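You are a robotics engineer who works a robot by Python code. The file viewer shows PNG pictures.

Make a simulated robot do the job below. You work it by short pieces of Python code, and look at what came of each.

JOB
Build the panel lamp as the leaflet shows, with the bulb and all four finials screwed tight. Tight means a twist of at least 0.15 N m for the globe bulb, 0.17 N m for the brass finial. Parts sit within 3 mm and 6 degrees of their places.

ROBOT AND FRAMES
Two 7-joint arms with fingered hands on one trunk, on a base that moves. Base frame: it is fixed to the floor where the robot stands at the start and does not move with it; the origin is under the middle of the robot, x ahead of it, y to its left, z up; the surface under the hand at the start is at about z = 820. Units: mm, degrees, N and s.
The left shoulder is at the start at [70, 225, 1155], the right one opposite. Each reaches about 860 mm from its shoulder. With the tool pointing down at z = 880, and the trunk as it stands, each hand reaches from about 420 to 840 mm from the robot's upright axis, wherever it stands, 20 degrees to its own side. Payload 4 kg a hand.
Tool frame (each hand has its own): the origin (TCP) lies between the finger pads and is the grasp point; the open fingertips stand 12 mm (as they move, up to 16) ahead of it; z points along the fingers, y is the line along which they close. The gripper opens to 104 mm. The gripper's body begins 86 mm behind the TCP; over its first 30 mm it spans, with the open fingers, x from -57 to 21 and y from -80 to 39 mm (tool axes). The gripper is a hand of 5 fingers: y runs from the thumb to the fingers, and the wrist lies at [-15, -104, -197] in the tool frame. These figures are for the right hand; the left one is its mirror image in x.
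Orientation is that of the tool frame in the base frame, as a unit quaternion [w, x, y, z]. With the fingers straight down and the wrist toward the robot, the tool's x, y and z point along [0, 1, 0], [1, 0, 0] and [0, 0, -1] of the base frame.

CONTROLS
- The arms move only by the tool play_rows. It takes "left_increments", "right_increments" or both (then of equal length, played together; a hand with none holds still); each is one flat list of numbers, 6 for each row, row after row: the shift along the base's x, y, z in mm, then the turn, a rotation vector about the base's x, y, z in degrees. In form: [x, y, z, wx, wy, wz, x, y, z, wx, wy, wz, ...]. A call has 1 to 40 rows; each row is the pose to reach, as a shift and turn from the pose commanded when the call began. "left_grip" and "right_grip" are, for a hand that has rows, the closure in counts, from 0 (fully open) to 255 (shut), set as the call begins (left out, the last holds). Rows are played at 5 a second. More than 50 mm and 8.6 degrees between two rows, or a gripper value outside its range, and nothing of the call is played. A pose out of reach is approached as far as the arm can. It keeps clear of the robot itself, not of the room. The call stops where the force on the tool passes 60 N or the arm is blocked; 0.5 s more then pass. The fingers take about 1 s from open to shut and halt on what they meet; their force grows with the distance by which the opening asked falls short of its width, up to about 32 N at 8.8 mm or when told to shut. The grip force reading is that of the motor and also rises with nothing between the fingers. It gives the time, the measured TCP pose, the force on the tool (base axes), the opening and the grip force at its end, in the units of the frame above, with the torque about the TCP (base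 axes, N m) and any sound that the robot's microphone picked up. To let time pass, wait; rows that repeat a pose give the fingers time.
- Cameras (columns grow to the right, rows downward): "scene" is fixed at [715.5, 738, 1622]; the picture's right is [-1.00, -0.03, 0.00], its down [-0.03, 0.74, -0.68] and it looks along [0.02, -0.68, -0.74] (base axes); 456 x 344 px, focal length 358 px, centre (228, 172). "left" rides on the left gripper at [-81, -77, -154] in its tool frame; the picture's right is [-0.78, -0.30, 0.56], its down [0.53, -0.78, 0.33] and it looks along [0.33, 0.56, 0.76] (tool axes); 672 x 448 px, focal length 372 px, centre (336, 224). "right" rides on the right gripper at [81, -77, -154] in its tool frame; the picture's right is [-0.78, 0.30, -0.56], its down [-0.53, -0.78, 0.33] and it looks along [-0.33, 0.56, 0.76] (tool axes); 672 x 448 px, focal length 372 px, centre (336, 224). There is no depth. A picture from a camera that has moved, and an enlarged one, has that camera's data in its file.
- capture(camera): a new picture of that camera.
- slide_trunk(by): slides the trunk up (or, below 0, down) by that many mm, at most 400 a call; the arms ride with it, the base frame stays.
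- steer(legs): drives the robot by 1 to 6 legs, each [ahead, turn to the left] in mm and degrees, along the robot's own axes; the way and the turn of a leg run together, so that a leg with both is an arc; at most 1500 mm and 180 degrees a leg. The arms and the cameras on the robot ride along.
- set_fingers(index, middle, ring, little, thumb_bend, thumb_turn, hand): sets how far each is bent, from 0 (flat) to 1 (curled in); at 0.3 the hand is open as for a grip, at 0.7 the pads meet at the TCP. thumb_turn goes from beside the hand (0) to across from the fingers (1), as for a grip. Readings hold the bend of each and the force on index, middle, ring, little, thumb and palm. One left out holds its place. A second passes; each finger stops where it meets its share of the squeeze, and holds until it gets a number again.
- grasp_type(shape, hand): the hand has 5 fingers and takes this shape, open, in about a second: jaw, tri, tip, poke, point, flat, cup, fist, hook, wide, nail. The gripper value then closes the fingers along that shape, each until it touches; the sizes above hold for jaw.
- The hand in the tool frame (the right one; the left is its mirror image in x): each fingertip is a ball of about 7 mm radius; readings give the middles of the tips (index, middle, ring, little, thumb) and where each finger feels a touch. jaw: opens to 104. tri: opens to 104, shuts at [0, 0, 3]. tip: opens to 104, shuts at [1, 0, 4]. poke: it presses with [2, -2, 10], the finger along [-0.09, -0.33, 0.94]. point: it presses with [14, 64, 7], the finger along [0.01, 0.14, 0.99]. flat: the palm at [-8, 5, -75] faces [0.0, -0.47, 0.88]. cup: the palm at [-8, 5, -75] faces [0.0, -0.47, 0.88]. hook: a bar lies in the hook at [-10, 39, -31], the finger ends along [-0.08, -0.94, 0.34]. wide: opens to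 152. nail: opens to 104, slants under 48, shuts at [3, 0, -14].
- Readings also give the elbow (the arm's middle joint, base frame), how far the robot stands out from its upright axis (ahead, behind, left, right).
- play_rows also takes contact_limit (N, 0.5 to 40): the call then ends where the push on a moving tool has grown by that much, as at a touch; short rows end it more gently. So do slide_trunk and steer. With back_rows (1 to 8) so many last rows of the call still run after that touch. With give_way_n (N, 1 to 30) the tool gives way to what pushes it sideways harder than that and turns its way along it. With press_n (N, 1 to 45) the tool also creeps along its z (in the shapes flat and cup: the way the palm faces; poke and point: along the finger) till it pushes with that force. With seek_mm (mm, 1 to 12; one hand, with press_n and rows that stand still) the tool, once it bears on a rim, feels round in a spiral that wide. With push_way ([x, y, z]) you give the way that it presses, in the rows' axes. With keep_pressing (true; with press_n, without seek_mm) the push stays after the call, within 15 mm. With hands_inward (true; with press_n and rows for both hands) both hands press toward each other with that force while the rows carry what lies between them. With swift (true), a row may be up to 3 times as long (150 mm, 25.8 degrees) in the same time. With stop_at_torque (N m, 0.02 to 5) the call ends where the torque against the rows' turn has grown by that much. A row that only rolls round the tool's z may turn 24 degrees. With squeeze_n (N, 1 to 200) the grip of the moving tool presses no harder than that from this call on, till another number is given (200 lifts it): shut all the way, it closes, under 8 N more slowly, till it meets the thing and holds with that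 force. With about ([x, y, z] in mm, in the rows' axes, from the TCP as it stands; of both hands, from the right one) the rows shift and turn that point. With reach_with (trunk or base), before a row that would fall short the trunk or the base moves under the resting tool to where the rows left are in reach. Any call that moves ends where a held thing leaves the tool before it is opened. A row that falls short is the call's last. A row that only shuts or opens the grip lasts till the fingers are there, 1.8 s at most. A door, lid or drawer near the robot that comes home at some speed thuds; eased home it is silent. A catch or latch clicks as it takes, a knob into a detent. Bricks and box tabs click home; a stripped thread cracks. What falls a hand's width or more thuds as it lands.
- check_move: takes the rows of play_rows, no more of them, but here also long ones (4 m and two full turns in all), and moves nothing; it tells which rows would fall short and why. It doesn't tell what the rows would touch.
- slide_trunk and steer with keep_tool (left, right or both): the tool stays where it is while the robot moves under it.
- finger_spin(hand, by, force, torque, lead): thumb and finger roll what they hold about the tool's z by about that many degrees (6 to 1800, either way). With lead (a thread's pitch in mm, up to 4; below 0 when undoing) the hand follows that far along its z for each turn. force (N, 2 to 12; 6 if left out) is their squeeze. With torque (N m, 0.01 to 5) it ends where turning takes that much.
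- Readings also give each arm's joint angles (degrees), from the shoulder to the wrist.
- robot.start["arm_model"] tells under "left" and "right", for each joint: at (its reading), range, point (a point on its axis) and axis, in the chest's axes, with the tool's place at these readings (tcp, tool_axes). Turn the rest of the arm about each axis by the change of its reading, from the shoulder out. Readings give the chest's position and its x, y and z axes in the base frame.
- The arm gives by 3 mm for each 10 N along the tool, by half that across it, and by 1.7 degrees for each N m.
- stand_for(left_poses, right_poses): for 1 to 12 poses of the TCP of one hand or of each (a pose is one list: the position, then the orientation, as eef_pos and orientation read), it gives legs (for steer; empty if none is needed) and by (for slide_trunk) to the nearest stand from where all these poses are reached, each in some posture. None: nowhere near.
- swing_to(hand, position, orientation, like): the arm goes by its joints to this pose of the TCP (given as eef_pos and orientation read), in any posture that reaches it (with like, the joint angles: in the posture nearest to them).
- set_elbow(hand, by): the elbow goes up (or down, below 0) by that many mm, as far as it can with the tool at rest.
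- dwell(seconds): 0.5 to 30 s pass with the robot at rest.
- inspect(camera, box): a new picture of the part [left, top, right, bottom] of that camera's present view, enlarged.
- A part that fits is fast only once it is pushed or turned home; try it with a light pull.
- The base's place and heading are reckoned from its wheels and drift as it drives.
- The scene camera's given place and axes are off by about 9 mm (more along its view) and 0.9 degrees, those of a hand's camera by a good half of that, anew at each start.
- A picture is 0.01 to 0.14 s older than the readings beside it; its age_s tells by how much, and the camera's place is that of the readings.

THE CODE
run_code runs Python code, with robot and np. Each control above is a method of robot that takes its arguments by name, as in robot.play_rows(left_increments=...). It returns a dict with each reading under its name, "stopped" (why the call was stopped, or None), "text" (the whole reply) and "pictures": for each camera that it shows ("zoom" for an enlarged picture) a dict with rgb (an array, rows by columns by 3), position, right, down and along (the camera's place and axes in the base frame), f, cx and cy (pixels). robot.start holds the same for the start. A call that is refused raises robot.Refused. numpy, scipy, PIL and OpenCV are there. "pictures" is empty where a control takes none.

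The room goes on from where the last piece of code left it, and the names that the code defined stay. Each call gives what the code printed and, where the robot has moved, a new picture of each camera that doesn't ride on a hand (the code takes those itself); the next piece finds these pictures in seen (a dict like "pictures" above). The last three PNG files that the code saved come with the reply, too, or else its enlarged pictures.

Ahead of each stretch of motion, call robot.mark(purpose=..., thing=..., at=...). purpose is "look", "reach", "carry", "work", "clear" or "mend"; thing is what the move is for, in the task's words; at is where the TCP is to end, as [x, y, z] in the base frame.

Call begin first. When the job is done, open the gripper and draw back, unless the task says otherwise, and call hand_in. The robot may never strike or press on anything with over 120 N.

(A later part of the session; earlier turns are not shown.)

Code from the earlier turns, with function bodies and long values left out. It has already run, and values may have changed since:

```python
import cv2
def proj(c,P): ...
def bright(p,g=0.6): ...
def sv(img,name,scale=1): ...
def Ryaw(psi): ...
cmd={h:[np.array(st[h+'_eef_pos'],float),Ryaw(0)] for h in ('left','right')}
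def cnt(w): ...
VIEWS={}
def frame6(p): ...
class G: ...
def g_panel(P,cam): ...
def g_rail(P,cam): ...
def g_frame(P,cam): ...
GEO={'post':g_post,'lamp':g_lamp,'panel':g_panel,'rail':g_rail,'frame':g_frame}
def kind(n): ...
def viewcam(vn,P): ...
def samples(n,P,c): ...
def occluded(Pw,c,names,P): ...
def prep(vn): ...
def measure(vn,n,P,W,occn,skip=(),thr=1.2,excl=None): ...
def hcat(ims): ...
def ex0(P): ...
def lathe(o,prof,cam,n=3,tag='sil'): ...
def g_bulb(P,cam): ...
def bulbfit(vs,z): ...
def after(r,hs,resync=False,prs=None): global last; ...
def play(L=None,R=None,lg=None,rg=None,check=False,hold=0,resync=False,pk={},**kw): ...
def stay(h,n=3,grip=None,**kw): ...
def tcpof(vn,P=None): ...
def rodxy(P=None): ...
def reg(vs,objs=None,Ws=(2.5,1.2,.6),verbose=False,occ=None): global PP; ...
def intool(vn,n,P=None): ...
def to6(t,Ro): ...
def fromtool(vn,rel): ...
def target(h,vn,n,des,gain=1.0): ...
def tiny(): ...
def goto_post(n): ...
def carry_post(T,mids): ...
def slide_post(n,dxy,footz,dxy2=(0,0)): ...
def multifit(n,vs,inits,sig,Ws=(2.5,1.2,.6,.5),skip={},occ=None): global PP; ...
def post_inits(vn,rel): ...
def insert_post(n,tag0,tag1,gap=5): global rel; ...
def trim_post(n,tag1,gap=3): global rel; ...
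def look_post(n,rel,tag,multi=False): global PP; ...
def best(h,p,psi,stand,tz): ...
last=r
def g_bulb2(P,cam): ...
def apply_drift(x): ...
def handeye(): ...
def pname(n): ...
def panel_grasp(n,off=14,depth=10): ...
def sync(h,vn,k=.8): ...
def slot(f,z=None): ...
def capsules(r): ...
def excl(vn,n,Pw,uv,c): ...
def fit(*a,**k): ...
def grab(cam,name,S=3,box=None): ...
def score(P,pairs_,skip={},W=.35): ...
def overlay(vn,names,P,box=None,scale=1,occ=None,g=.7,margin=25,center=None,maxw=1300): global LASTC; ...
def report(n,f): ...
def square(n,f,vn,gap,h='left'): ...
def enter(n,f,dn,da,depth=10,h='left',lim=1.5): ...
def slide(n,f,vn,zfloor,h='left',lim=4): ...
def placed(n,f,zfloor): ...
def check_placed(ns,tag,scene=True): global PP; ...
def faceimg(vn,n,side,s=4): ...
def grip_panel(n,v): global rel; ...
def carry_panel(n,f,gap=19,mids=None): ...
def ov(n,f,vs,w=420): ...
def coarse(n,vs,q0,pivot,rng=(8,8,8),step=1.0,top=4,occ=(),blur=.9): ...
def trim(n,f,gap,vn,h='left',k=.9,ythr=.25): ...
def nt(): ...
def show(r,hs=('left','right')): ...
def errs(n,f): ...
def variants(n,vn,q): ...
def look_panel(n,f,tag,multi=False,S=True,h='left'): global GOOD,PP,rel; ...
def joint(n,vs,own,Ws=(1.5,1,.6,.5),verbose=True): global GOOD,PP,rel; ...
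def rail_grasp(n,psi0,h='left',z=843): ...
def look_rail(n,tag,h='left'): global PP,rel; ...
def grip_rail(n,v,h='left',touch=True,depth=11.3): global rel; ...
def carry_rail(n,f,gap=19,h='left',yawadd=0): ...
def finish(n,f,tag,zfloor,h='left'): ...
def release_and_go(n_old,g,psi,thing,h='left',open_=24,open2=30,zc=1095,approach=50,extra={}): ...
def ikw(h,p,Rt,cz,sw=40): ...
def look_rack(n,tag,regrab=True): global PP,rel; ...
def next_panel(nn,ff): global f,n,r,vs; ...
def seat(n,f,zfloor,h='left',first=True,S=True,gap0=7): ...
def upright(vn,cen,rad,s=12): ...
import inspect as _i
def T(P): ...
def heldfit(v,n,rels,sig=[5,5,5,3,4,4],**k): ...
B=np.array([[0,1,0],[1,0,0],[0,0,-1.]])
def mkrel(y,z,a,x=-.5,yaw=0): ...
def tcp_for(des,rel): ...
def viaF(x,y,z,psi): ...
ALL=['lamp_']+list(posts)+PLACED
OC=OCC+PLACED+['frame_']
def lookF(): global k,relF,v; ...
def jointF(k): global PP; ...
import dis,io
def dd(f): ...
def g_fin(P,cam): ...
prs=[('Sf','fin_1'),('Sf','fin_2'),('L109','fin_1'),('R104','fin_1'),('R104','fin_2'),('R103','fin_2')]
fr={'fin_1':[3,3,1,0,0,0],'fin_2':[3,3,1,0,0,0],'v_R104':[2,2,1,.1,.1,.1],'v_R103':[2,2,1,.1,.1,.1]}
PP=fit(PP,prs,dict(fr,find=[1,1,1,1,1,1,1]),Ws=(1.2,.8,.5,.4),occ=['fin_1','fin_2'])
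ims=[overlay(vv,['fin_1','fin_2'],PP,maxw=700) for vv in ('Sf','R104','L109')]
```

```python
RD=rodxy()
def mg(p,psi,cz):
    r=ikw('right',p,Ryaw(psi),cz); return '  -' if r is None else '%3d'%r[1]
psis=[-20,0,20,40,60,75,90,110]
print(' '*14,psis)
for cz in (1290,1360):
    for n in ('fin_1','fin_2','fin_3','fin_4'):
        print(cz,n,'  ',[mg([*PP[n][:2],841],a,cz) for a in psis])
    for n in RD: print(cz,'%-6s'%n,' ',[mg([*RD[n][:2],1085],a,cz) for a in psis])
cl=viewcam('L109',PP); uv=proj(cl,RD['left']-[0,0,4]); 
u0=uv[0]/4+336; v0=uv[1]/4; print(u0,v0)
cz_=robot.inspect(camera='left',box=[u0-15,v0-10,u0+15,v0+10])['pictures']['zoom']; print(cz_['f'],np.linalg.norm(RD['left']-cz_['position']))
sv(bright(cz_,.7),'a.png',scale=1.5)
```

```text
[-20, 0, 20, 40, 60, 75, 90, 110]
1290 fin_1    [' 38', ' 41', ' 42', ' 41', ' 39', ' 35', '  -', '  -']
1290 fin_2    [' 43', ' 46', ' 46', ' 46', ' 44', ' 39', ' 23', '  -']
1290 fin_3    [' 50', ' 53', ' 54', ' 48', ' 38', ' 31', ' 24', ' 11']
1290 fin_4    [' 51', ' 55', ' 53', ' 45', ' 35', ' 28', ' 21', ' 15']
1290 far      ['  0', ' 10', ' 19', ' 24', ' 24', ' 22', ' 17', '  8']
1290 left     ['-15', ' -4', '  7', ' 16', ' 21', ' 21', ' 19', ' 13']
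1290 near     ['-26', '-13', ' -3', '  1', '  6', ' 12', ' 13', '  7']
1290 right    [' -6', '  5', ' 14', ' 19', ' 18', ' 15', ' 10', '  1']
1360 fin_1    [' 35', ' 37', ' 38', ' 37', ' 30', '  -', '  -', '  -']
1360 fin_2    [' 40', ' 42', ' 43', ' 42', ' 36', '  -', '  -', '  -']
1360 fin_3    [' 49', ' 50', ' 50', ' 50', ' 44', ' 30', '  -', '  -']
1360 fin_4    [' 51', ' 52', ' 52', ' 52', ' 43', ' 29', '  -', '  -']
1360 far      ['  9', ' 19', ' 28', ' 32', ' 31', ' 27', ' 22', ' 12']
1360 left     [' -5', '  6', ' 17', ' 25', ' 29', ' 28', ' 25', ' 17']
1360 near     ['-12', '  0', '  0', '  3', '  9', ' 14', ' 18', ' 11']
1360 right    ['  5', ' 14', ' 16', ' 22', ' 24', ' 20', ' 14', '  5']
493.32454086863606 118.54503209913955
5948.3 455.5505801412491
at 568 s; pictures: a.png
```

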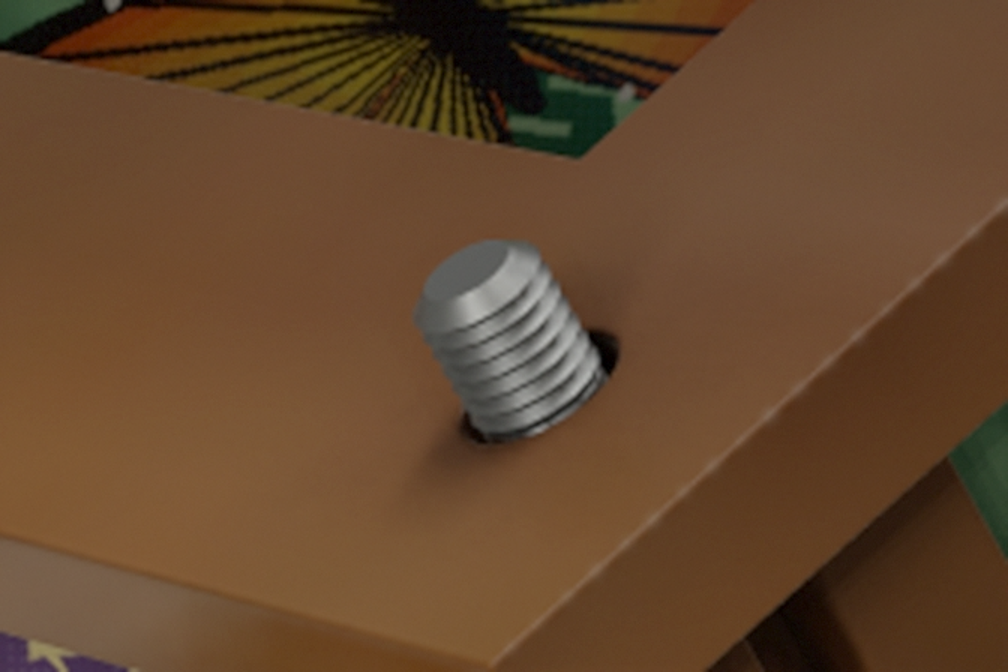

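```python
robot.mark(purpose='clear',thing='top frame',at=[535,-191,1100])
r=stay('right',2,grip=cnt(40))
p0=cmd['right'][0].copy()
f2=PP['fin_2'][:3].copy()
WP=[(p0+[0,0,22],None,14),(p0+[12,-12,48],None,25),([690,-310,1100],52,42),([f2[0],f2[1]-4,1040],55,40),([f2[0],f2[1],915],55,32)]
ok=play(R=WP,check=True)
if ok:
    robot.mark(purpose='reach',thing='brass finial',at=[round(f2[0],1),round(f2[1],1),840.5])
    r=play(R=WP)
    r=robot.grasp_type(shape='tip',hand='right'); after(r,['right'])
    print(r['right_fingertips'])
    k=nt(); v='R'+k; grab('right',v); grab('scene','S'+k,S=6,box=[200,30,344,180])
    sv(overlay(v,['fin_1','fin_2','fin_3','fin_4'],PP,box=[0,0,2016,1344],scale=.65),'a.png')
    sv(overlay('S'+k,['frame_'],PP,box=[0,0,864,900],occ=OC),'b.png')
```

```text
right: [ 535.5 -191.3 1052.7] yaw 43.6 F [0.6, 0.8, 0.3] T [0.0, 0.04, 0.0] open 38.9 ff [0.0, 0.0, 0.0, 0.1, 0.0, 0.1] elbow [300.1, -455.2, 1065.1]
15 rows: ['every row is in reach']
right: [ 728.6 -289.   913.2] yaw 54.8 F [1.5, -0.1, -0.8] T [0.03, 0.01, 0.04] open 38.9 ff [0.0, 0.0, 0.0, 0.0, 0.0, 0.0] elbow [374.5, -411.5, 1078.4]
right: [ 728.7 -289.1  913.1] yaw 54.7 F [-0.3, -0.3, -0.3] T [-0.04, 0.01, 0.01] open 97.5 ff [0.1, 0.0, 0.0, 0.0, 0.0, 0.0] elbow [374.5, -411.5, 1078.4]
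[[0.3, 58.1, 2.5], [-9.1, -4.0, -44.4], [-24.4, -6.6, -55.5], [-36.3, -8.7, -62.3], [-0.1, -58.9, 2.8]]
at 580 s; pictures: scene, a.png, b.png
```

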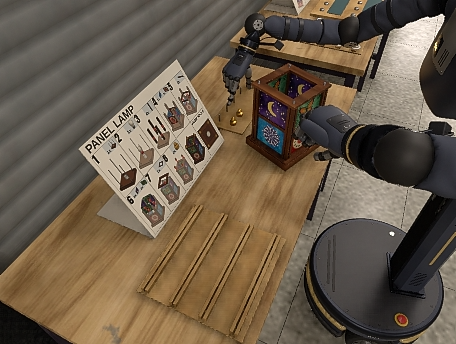

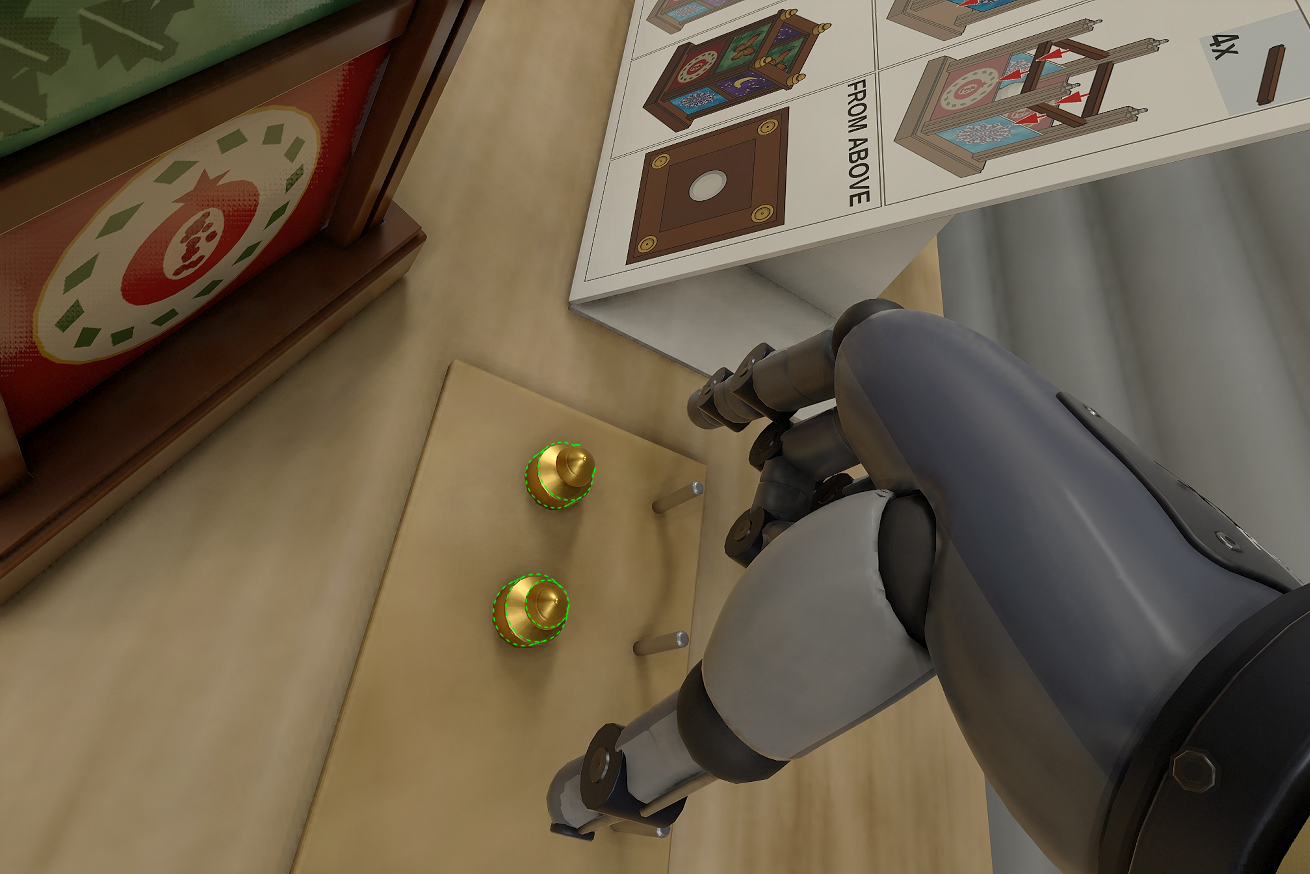

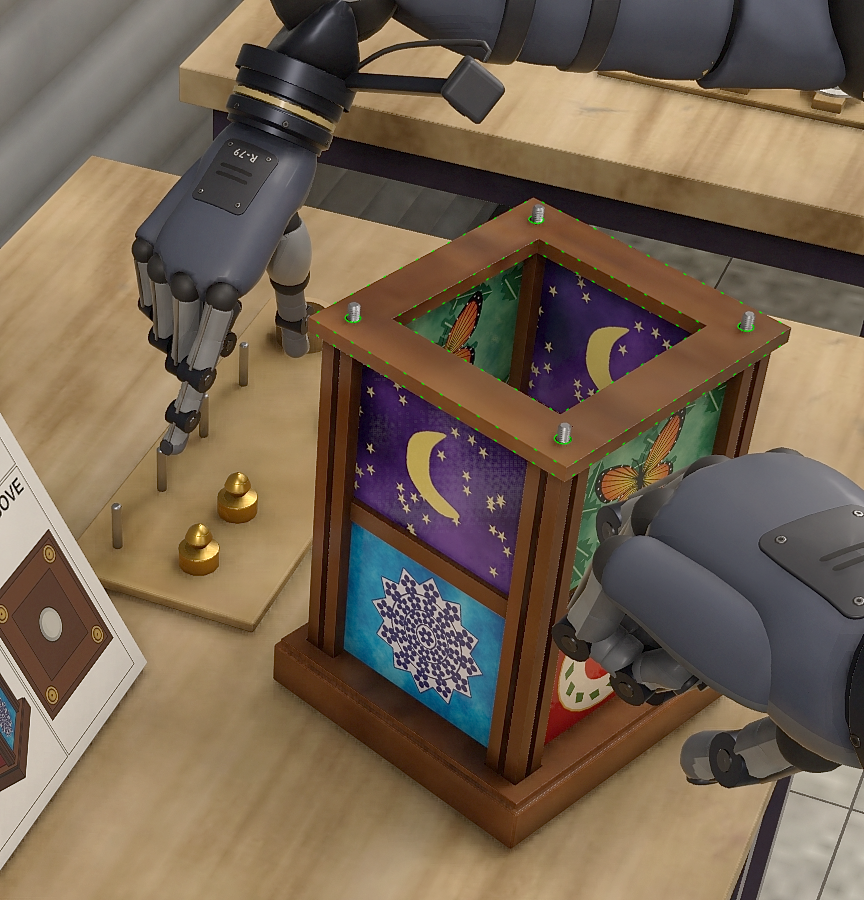

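```python
FINS=['fin_1','fin_2']
reg([v],FINS,occ=FINS); print(PP['v_'+v])
p,Rm=tcpof(v); print((cmd['right'][0]-p).round(2), intool(v,'fin_2')[0])
Ry=Ryaw(55)
tg=cmd['right'][0]+(np.array([f2[0],f2[1],f2[2]+14.0])-p)-Ry@[0.5,0,0]; print(tg)
r=play(R=[(tg+[0,0,32],None,11),(tg,None,7)],rg=cnt(33),hold=2,contact_limit=3,squeeze_n=8)
print(r['right_fingertips'],r.get('right_touch'))
k=nt(); v='R'+k; grab('right',v); reg([v],FINS,occ=FINS); print(PP['v_'+v], intool(v,'fin_2')[0])
sv(overlay(v,FINS,PP,box=[500,300,1400,1100],scale=1.3),'a.png')
```

```text
[ 0.25 -0.49 -0.23  0.1   0.01 -0.03]
[-1.63  0.36  2.27] [ 1.41 -0.65 85.73]
[ 727.19 -288.86  843.27]
right: [ 726.5 -289.9  843.8] yaw 54.7 F [0.5, -0.3, 0.2] T [-0.01, -0.02, 0.0] open 32.6 ff [0.0, 0.0, 0.0, 0.0, 0.0, 0.1] elbow [372.6, -392.3, 1061.7]
[[-0.6, 24.5, 4.4], [-9.3, -4.0, -47.4], [-24.4, -6.6, -55.5], [-36.3, -8.7, -62.3], [0.0, -25.0, 2.8]] None
[ 0.22  0.51  0.49  0.01  0.   -0.02] [-0.38 -0.29 14.36]
at 586 s; pictures: scene, a.png
```

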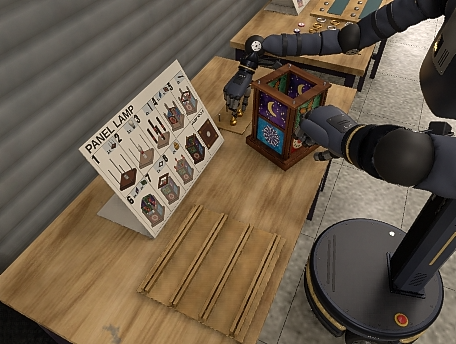

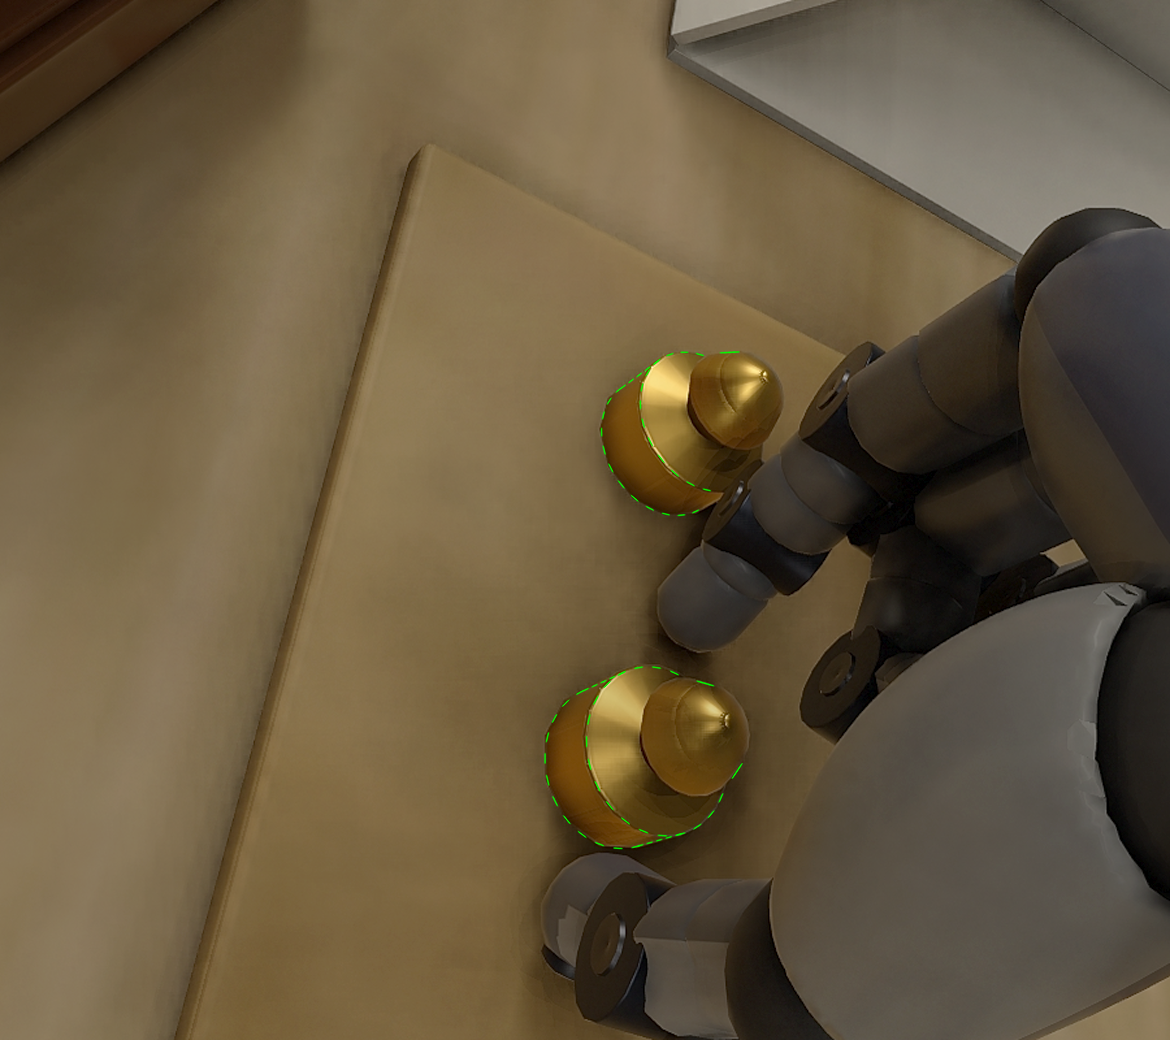

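```python
rc=robot.capture(camera='right'); print([k for k in rc if k!='pictures'][:8], rc.get('right_eef_pos'))
print(tcpof(v)[0], cmd['right'][0], PP['fin_2'], last['chest position'])
P0=dict(PP); P0['v_'+v]=np.zeros(6); print(tcpof(v,P0)[0])
grab('scene','Sx',S=12,box=[215,85,265,135])
cs=viewcam('Sx',PP); img=bright(cs,.7)
p,Rm=tcpof(v)
for q in (last['right_fingertips'][0],last['right_fingertips'][4]):
    uv=proj(cs,p+Rm@q); rp=7*cs['f']/((p-cs['position'])@cs['along']); cv2.circle(img,(int(uv[0]),int(uv[1])),int(rp),(0,255,0),1)
sv(img,'a.png',scale=1.5)
```

```text
['stopped', 'text', 'taken'] None
[ 728.27 -288.49  841.36] [ 727.19 -288.86  843.27] [ 728.41 -288.94  827.      0.      0.      0.  ] [150.7, -14.0, 1292.1]
[ 727.79 -288.14  841.76]
at 586 s; pictures: a.png
```

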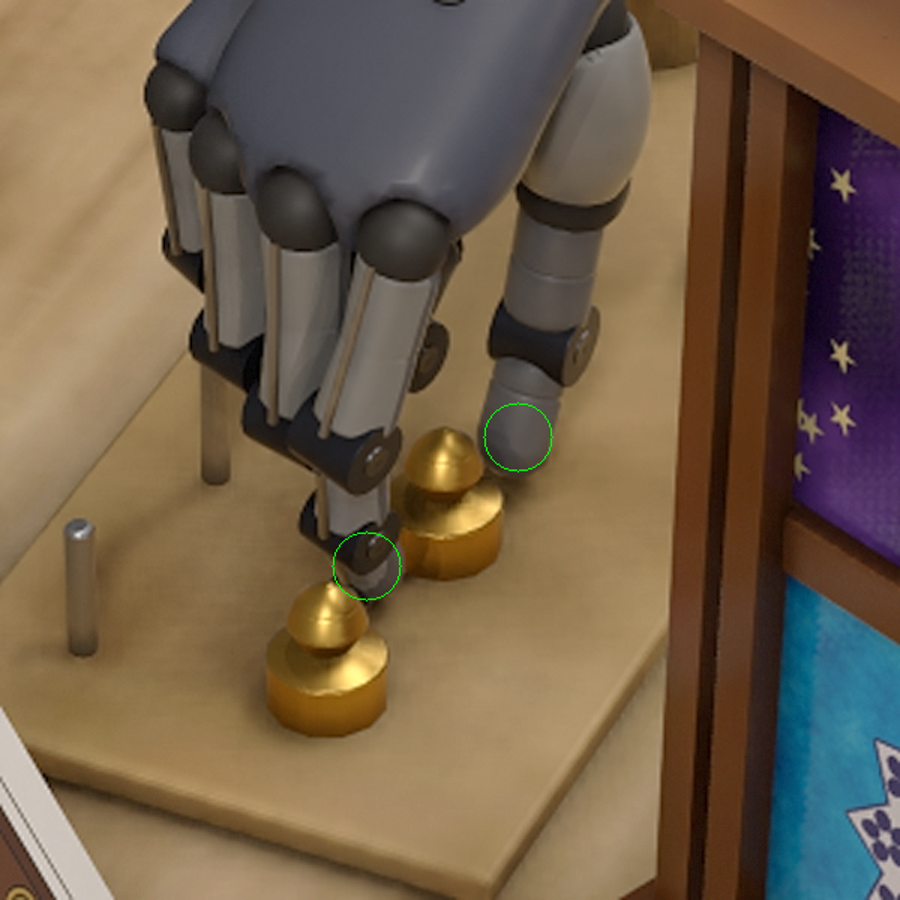

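```python
r=play(R=[(cmd['right'][0]+[0,0,-1.3],None,1.3)],pk=dict(ease=.3))
r=stay('right',3,grip=255,squeeze_n=8)
print(r['right_fingertips'],r.get('right_touch'),r['right_mean force'])
tiny()
```

```text
right: [ 726.2 -290.1  841.1] yaw 54.7 F [0.2, 0.0, -0.2] T [-0.01, 0.01, -0.01] open 32.6 ff [0.1, 0.1, 0.1, 0.1, 0.1, 0.0] elbow [372.2, -392.5, 1061.0]
right: [ 726.2 -290.   840.9] yaw 54.7 F [-0.3, -0.8, -0.2] T [0.0, -0.01, 0.01] open 19.7 ff [7.2, 0.0, 0.1, 0.0, 7.1, 0.0] elbow [372.2, -392.5, 1061.0]
[[1.2, 14.5, 4.1], [-9.0, -2.9, -55.6], [-24.7, -6.3, -63.2], [-36.6, -6.5, -69.0], [0.4, -17.7, 2.2]] [[-0.1, 11.5, 3.0], None, None, None, [0.7, -11.2, 1.7]] [0.13, 0.14, -0.14]
at 588 s; pictures: scene, a.png
```

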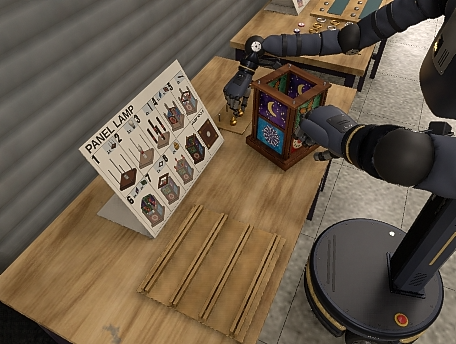

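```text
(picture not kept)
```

```python
def carry_fin(rod,psi,via):
    p0=cmd['right'][0].copy(); q=RD[rod]
    robot.mark(purpose='carry',thing='brass finial',at=[round(q[0],1),round(q[1],1),1072.0])
    WP=[(p0+[0,0,16],None,7),(p0+[0,0,70],None,25)]+via+[([q[0],q[1],1095],psi,36),([q[0],q[1],1080],psi,8)]
    if not play(R=WP,check=True): return
    r=play(R=WP,hold=2); print(r['stopped'],r.get('right_touch'),r['right_joint angles'],r["right joints allow a turn about the tool's z of"]); return r
r=carry_fin('left',80,[([722,-290,1060],66,38),([690,-245,1104],72,38)])
k=nt(); v='R'+k
grab('right',v); grab('left','L'+k,S=4,box=[336,0,672,300]); grab('scene','S'+k,S=6,box=[228,30,372,180])
relN=(np.array([0.3,0,13.3]),B.copy())
PP['fin_2']=fromtool(v,relN)
sv(overlay(v,['fin_2','frame_'],PP,box=[0,0,2016,1344],scale=.65),'a.png')
sv(hcat([overlay(x+k,['fin_2'],PP,center=(RD['left']+[0,0,10],40),maxw=650) for x in 'LS']),'b.png')
```

```text
21 rows: ['every row is in reach']
right: [ 584.2  -55.2 1077.6] yaw 80.0 F [-0.6, -0.1, -0.6] T [0.02, -0.03, 0.02] open 19.7 ff [7.3, 0.0, 0.0, 0.0, 7.2, 0.0] elbow [419.5, -351.7, 1090.4]
None [[-0.1, 11.0, 2.7], None, None, None, [1.9, -12.2, 1.6]] [49.1, 13.3, -42.9, 108.1, 68.3, -94.5, -20.0] [170.0, -160.0]
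at 593 s; pictures: scene, a.png, b.png
```

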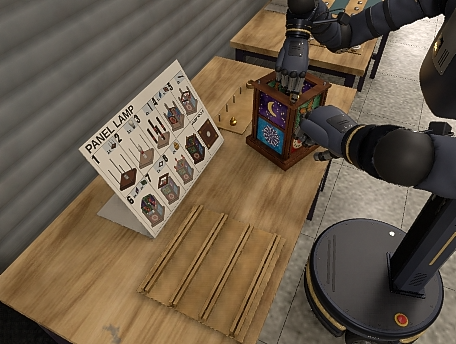

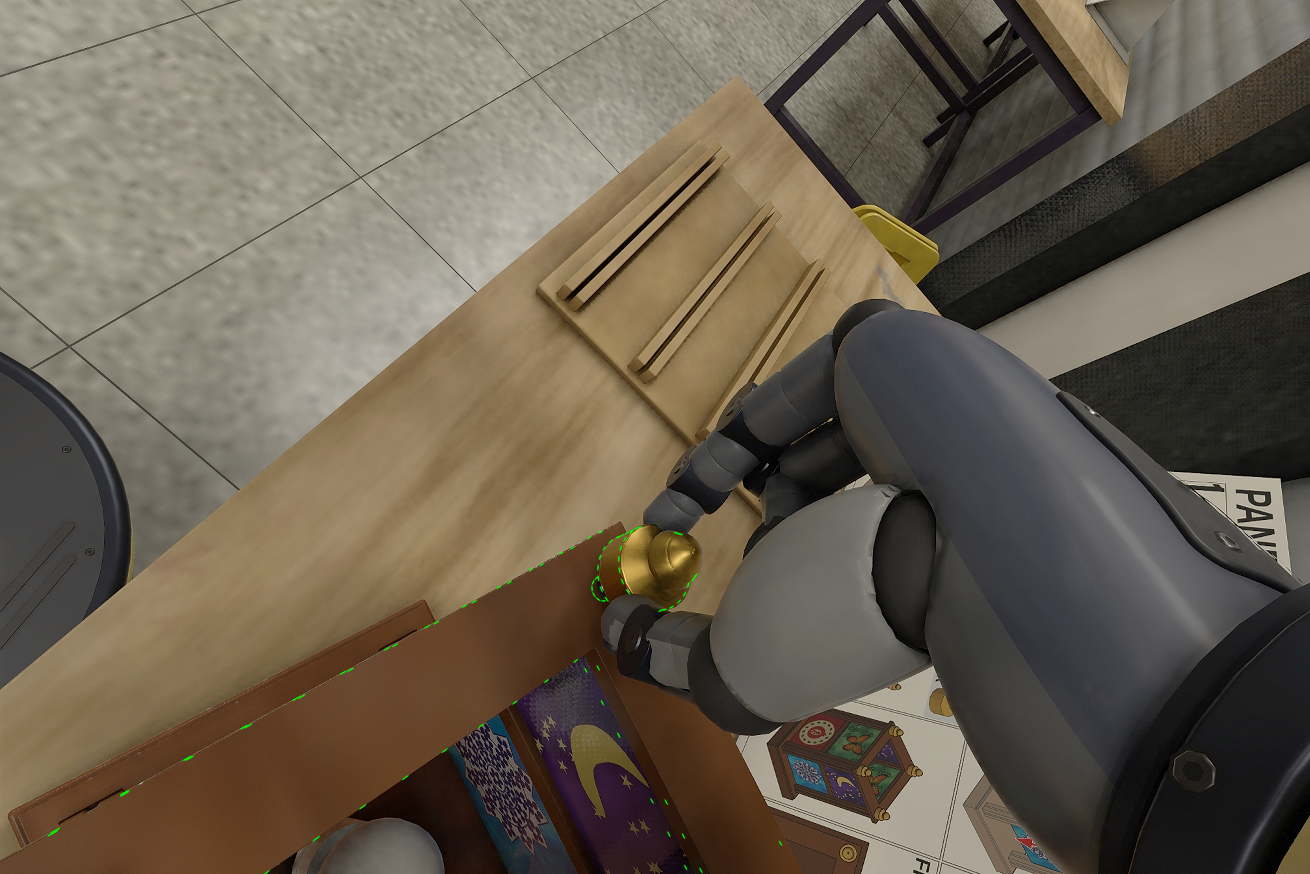

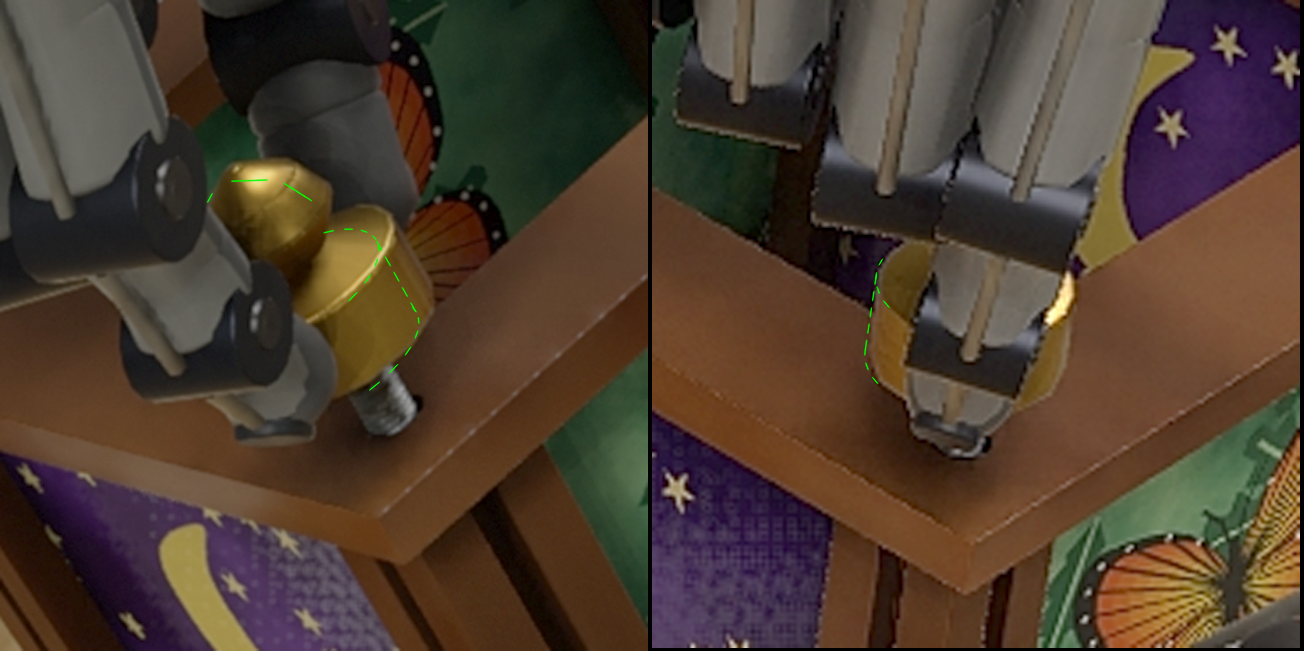

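```python
ALL2=ALL+['frame_']
PP=fit(PP,[('S'+k,'frame_')],{'frame_':[.5,.3,.3,.3,0,0]},Ws=(1,.6),occ=OC)
DONEF=[]
def lookN(n,rod,new=True,show=True,sig=[3,3,3,0,4,4],views='RLS'):
    global v,k,relN,PP
    if new:
        k=nt(); v='R'+k
        grab('right',v); grab('left','L'+k,S=4,box=[336,0,672,300]); grab('scene','S'+k,S=6,box=[228,30,372,180])
    PP.pop('v_'+v,None)
    oc=OC+[n]+DONEF
    PP[n]=fromtool(v,relN)
    reg([v,'L'+k],ALL2,occ=oc,Ws=(4,2.5,1.2,.6,.5)); print('views',PP['v_'+v].round(2),PP['v_L'+k].round(2))
    q=fromtool(v,relN); q[3]=0
    best=None
    for dz in (0,-1.5,1.5):
        Pq=dict(PP); Pq[n]=q+[0,0,dz,0,0,0]
        Pq=fit(Pq,[(x+k,n) for x in views],{n:sig},Ws=(2,1.2,.7),occ=oc,verbose=False); s=score(Pq,[(x+k,n) for x in views],{})
        if best is None or s>best[0]: best=(s,Pq)
    PP=fit(best[1],[(x+k,n) for x in views],{n:sig},Ws=(.6,.5),occ=oc)
    relN=intool(v,n); p,Rm=tcpof(v)
    print('finial - rod tip',(PP[n][:3]-RD[rod]).round(2),'tilt',PP[n][4:].round(1),'in tool',relN[0].round(2),'tcp-rod',(p-RD[rod]).round(2),'tool z',Rm[:,2].round(3))
    if show: sv(hcat([overlay(x+k,[n,'frame_'],PP,center=(RD[rod]+[0,0,8],32),maxw=520,occ=oc) for x in 'RLS']),'a.png')
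lookN('fin_2','left',new=False)
```

```text
S112/frame_ 115/122 0.14
  frame_ [ 581.8  -147.16 1044.94   44.64   -0.      0.05] +- [0.08 0.24 0.16 0.07]
views [-0.74  1.03  0.32  0.06 -0.28 -0.01] [ 0.26  0.96 -0.   -0.12 -0.08 -0.02]
R112/fin_2 34/42 0.05; L112/fin_2 29/29 0.11; S112/fin_2 15/15 0.48
  fin_2 [ 583.29  -54.86 1065.23    0.     -3.23    1.18] +- [0.07 0.1  0.06 0.4  0.28]
finial - rod tip [ 0.56 -0.24  5.34] tilt [-3.2  1.2] in tool [ 0.47 -0.9  12.24] tcp-rod [ 1.17  0.6  17.58] tool z [ 0. -0. -1.]
at 593 s; pictures: a.png
```

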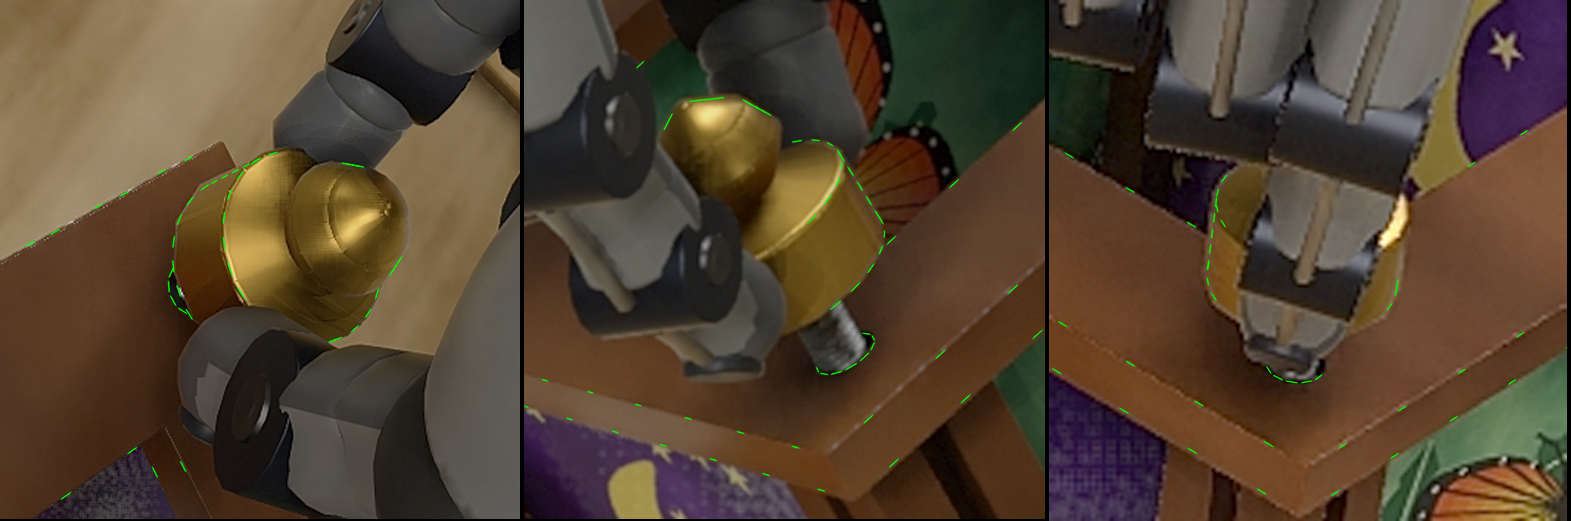

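```python
q=RD['left']
pn,Rn=target('right',v,'fin_2',[q[0],q[1],q[2]+1.5,0,0,0]); print(pn-cmd['right'][0])
r=play(R=[(pn,Rn,1.5)],pk=dict(w=1.2,ease=1),hold=2)
lookN('fin_2','left')
```

```text
[-0.81 -0.45 -3.8 ]
right: [ 582.1  -55.4 1075.9] yaw 80.0 F [-0.3, 0.2, -0.8] T [0.0, 0.0, -0.01] open 19.7 ff [7.2, 0.0, 0.1, 0.0, 7.0, 0.0] elbow [410.7, -356.0, 1082.9]
views [ 0.97 -0.02 -0.15  0.1  -0.16 -0.02] [ 0.21  1.07  0.01 -0.11 -0.08 -0.03]
R113/fin_2 31/39 0.07; L113/fin_2 27/27 0.14; S113/fin_2 16/16 0.37
  fin_2 [ 582.34  -55.01 1062.8     0.     -0.34   -0.01] +- [0.07 0.11 0.06 0.43 0.31]
finial - rod tip [-0.39 -0.39  2.91] tilt [-0.3 -0. ] in tool [ 0.29 -0.7  12.73] tcp-rod [-0.23 -0.43 15.66] tool z [ 0.02  0.05 -1.  ]
at 594 s; pictures: scene, a.png
```

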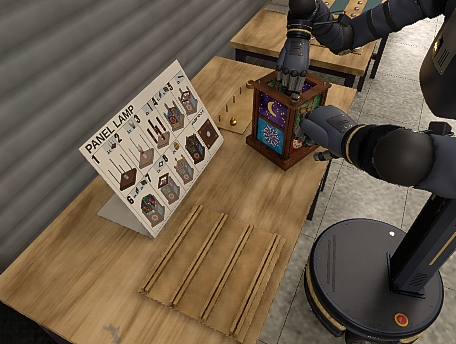

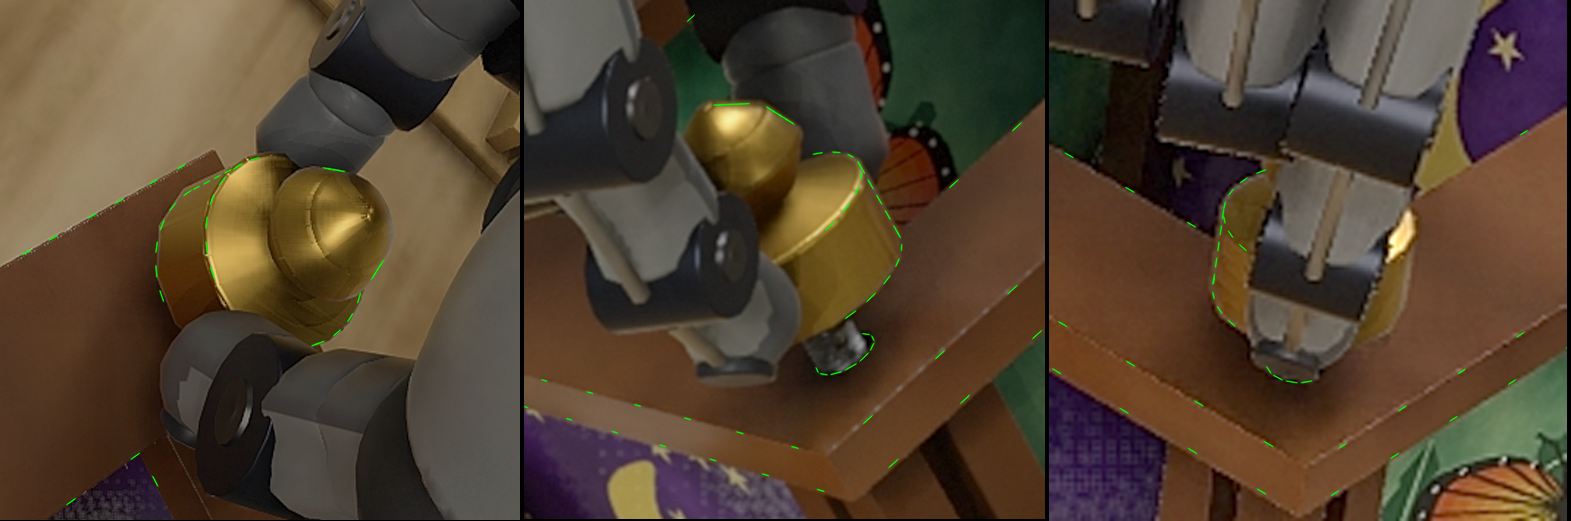

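```python
p0=cmd['right'][0].copy()
r=play(R=[(p0+[.35,.35,-1.5],None,1.2),(p0+[.35,.35,-9.5],None,1.2)],pk=dict(ease=.5),contact_limit=2)
print(r['stopped'], cmd['right'][0]-p0)
lookN('fin_2','left'); print(r.get('right_touch'),r['right_fingertips'])
```

```text
right: [ 582.3  -56.3 1068. ] yaw 80.0 F [0.0, -0.2, -0.7] T [-0.06, 0.04, 0.02] open 17.1 ff [7.8, 0.1, 0.0, 0.0, 7.2, 0.0] elbow [405.2, -358.9, 1075.8]
   t 596.2 STOP stopped in row 8 (right hand): the force on the tool changed by as much as was asked; the  
stopped in row 8 (right hand): the force on the tool changed by as much as was asked; the commanded pose now lies on the row's line, as far along as the tool got [ 0.35  0.35 -8.19]
views [-0.48  0.54 -0.21  0.02 -0.25 -0.01] [ 0.25  0.91 -0.09 -0.13 -0.08 -0.02]
R114/fin_2 34/43 0.10; L114/fin_2 27/28 0.16; S114/fin_2 16/16 0.23
  fin_2 [ 583.03  -55.25 1056.03    0.     -1.77   -0.85] +- [0.07 0.13 0.06 0.48 0.3 ]
finial - rod tip [ 0.31 -0.63 -3.86] tilt [-1.8 -0.8] in tool [ 0.01 -0.61 12.64] tcp-rod [ 0.19 -0.68  8.79] tool z [ 0.02  0.05 -1.  ]
[[-0.3, 11.5, 3.1], None, None, None, [1.2, -12.2, 2.6]] [[0.1, 15.8, 3.9], [-8.3, -3.1, -57.9], [-25.9, -5.0, -66.4], [-37.1, -5.1, -70.8], [0.5, -16.6, 3.2]]
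at 596 s; pictures: scene, a.png
```

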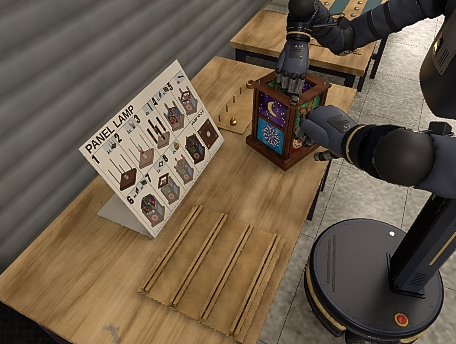

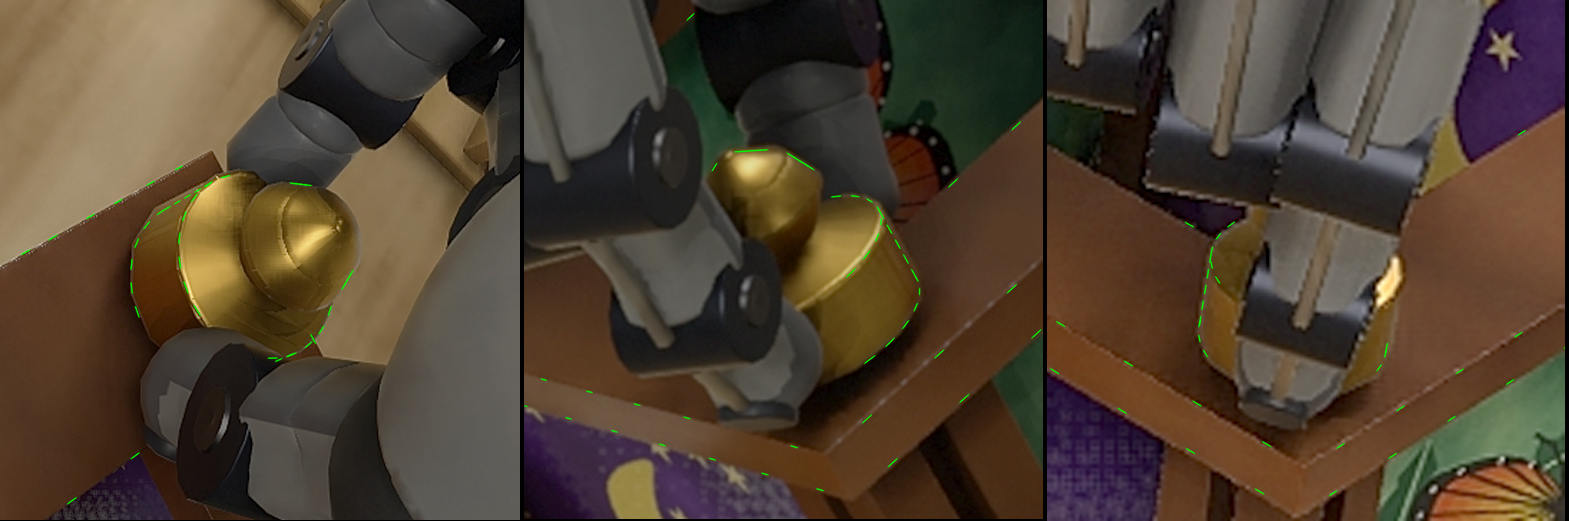

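```python
robot.mark(purpose='work',thing='brass finial',at=[582.7,-54.6,1066.0])
r=robot.finger_spin(hand='right',by=360,force=6,torque=0.08,lead=0.7); after(r,['right'])
print([x for x in r['text'].split('\n') if 'roll' in x or 'stop' in x or 'sound' in x or 'heard' in x], r['t'])
print(r.get('right_touch'),r['right_fingertips'])
lookN('fin_2','left')
```

```text
right: [ 582.8  -56.5 1068. ] yaw 80.0 F [0.2, -0.1, -0.7] T [-0.03, -0.01, 0.01] open 20.1 ff [0.0, 0.1, 0.0, 0.1, 0.0, 0.0] elbow [405.2, -358.9, 1075.8]
   t 614.7 STOP  {'fingers rolled': 365.0, 'strokes': 9}
['fingers rolled: 365.0'] 614.7
None [[7.4, 19.3, 4.2], [-8.3, -2.4, -50.7], [-25.3, -5.9, -58.8], [-37.3, -7.0, -65.9], [-7.8, -19.2, 4.1]]
views [-0.45  0.61 -0.22  0.01 -0.24 -0.01] [ 0.21  0.79 -0.07 -0.13 -0.08 -0.02]
R115/fin_2 44/52 0.11; L115/fin_2 24/24 0.14; S115/fin_2 18/20 0.25
  fin_2 [ 582.87  -55.18 1054.78    0.     -1.54   -0.54] +- [0.07 0.1  0.06 0.42 0.29]
finial - rod tip [ 0.14 -0.56 -5.11] tilt [-1.5 -0.5] in tool [ 0.67 -0.54 13.82] tcp-rod [ 0.63 -0.88  8.73] tool z [ 0.02  0.05 -1.  ]
at 615 s; pictures: scene, a.png
```

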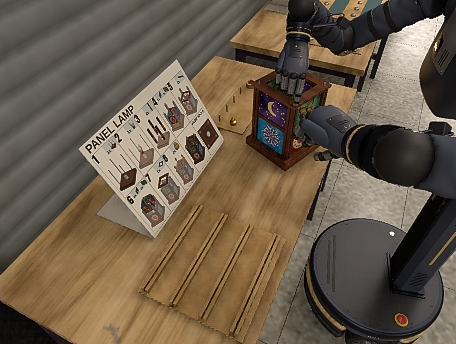

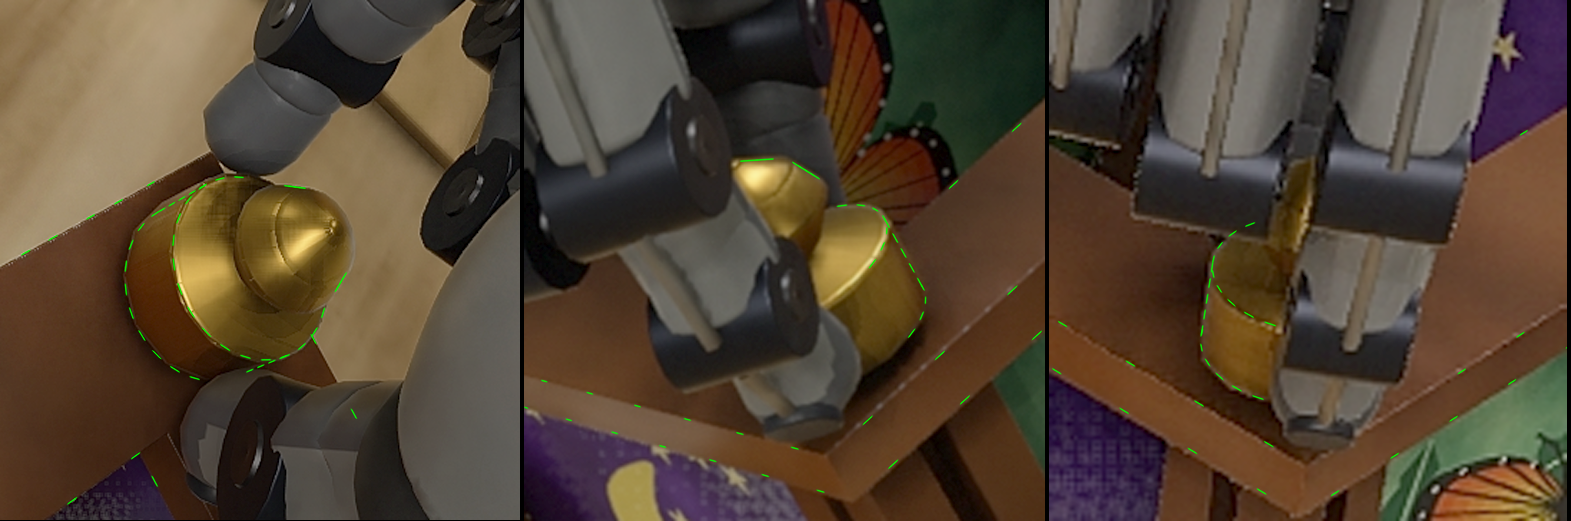

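```python
r=robot.finger_spin(hand='right',by=1300,force=6,torque=0.21,lead=0.9); after(r,['right'])
print([x for x in r['text'].split('\n') if not x.startswith(('left','right_joint','chest','stands','robot','trunk'))])
lookN('fin_2','left')
```

```text
right: [ 580.5  -56.1 1066. ] yaw 80.0 F [0.0, 0.3, -0.7] T [0.04, 0.01, -0.01] open 30.2 ff [0.0, 0.0, 0.1, 0.0, 0.2, 0.1] elbow [405.6, -364.0, 1077.6]
   t 676.8 STOP  {'fingers rolled': 1266.0, 'strokes': 30}
['t: 676.8', 'right_eef_pos: [580.5, -56.1, 1066.0]', 'right_orientation: [0.009, 0.087, 0.996, 0.028]', 'right_contact_force: [0.0, 0.3, -0.7]', 'right_mean force: [0.42, -0.57, 0.08]', 'right_wrist_torque: [0.04, 0.01, -0.01]', 'right_opening: 30.2', 'right_grasp_force: 0.1', 'right_shape: tip', 'right_bend: [0.58, 0.96, 0.97, 0.99, 0.59, 1.0]', 'right_finger forces: [0.0, 0.0, 0.1, 0.0, 0.2, 0.1]', 'right_fingertips: [[0.6, 21.8, 3.2], [-8.5, -3.1, -52.1], [-25.3, -5.9, -58.8], [-37.3, -7.2, -64.9], [0.9, -21.3, 3.3]]', 'right_elbow: [405.6, -364.0, 1077.6]', 'fingers rolled: 1266.0', 'strokes: 30']
views [ 1.9   0.72 -0.96  0.01 -0.29 -0.  ] [-0.6   0.48  0.97 -0.13  0.01  0.05]
R116/fin_2 39/49 0.14; L116/fin_2 24/25 0.09; S116/fin_2 13/15 0.08
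  fin_2 [ 582.98  -55.79 1052.24    0.     -2.57   -0.05] +- [0.07 0.12 0.07 0.44 0.3 ]
finial - rod tip [ 0.26 -1.17 -7.65] tilt [-2.6 -0. ] in tool [ 0.33 -0.75 14.29] tcp-rod [ 0.43 -1.22  6.66] tool z [ 0.02  0.05 -1.  ]
at 677 s; pictures: scene, a.png
```

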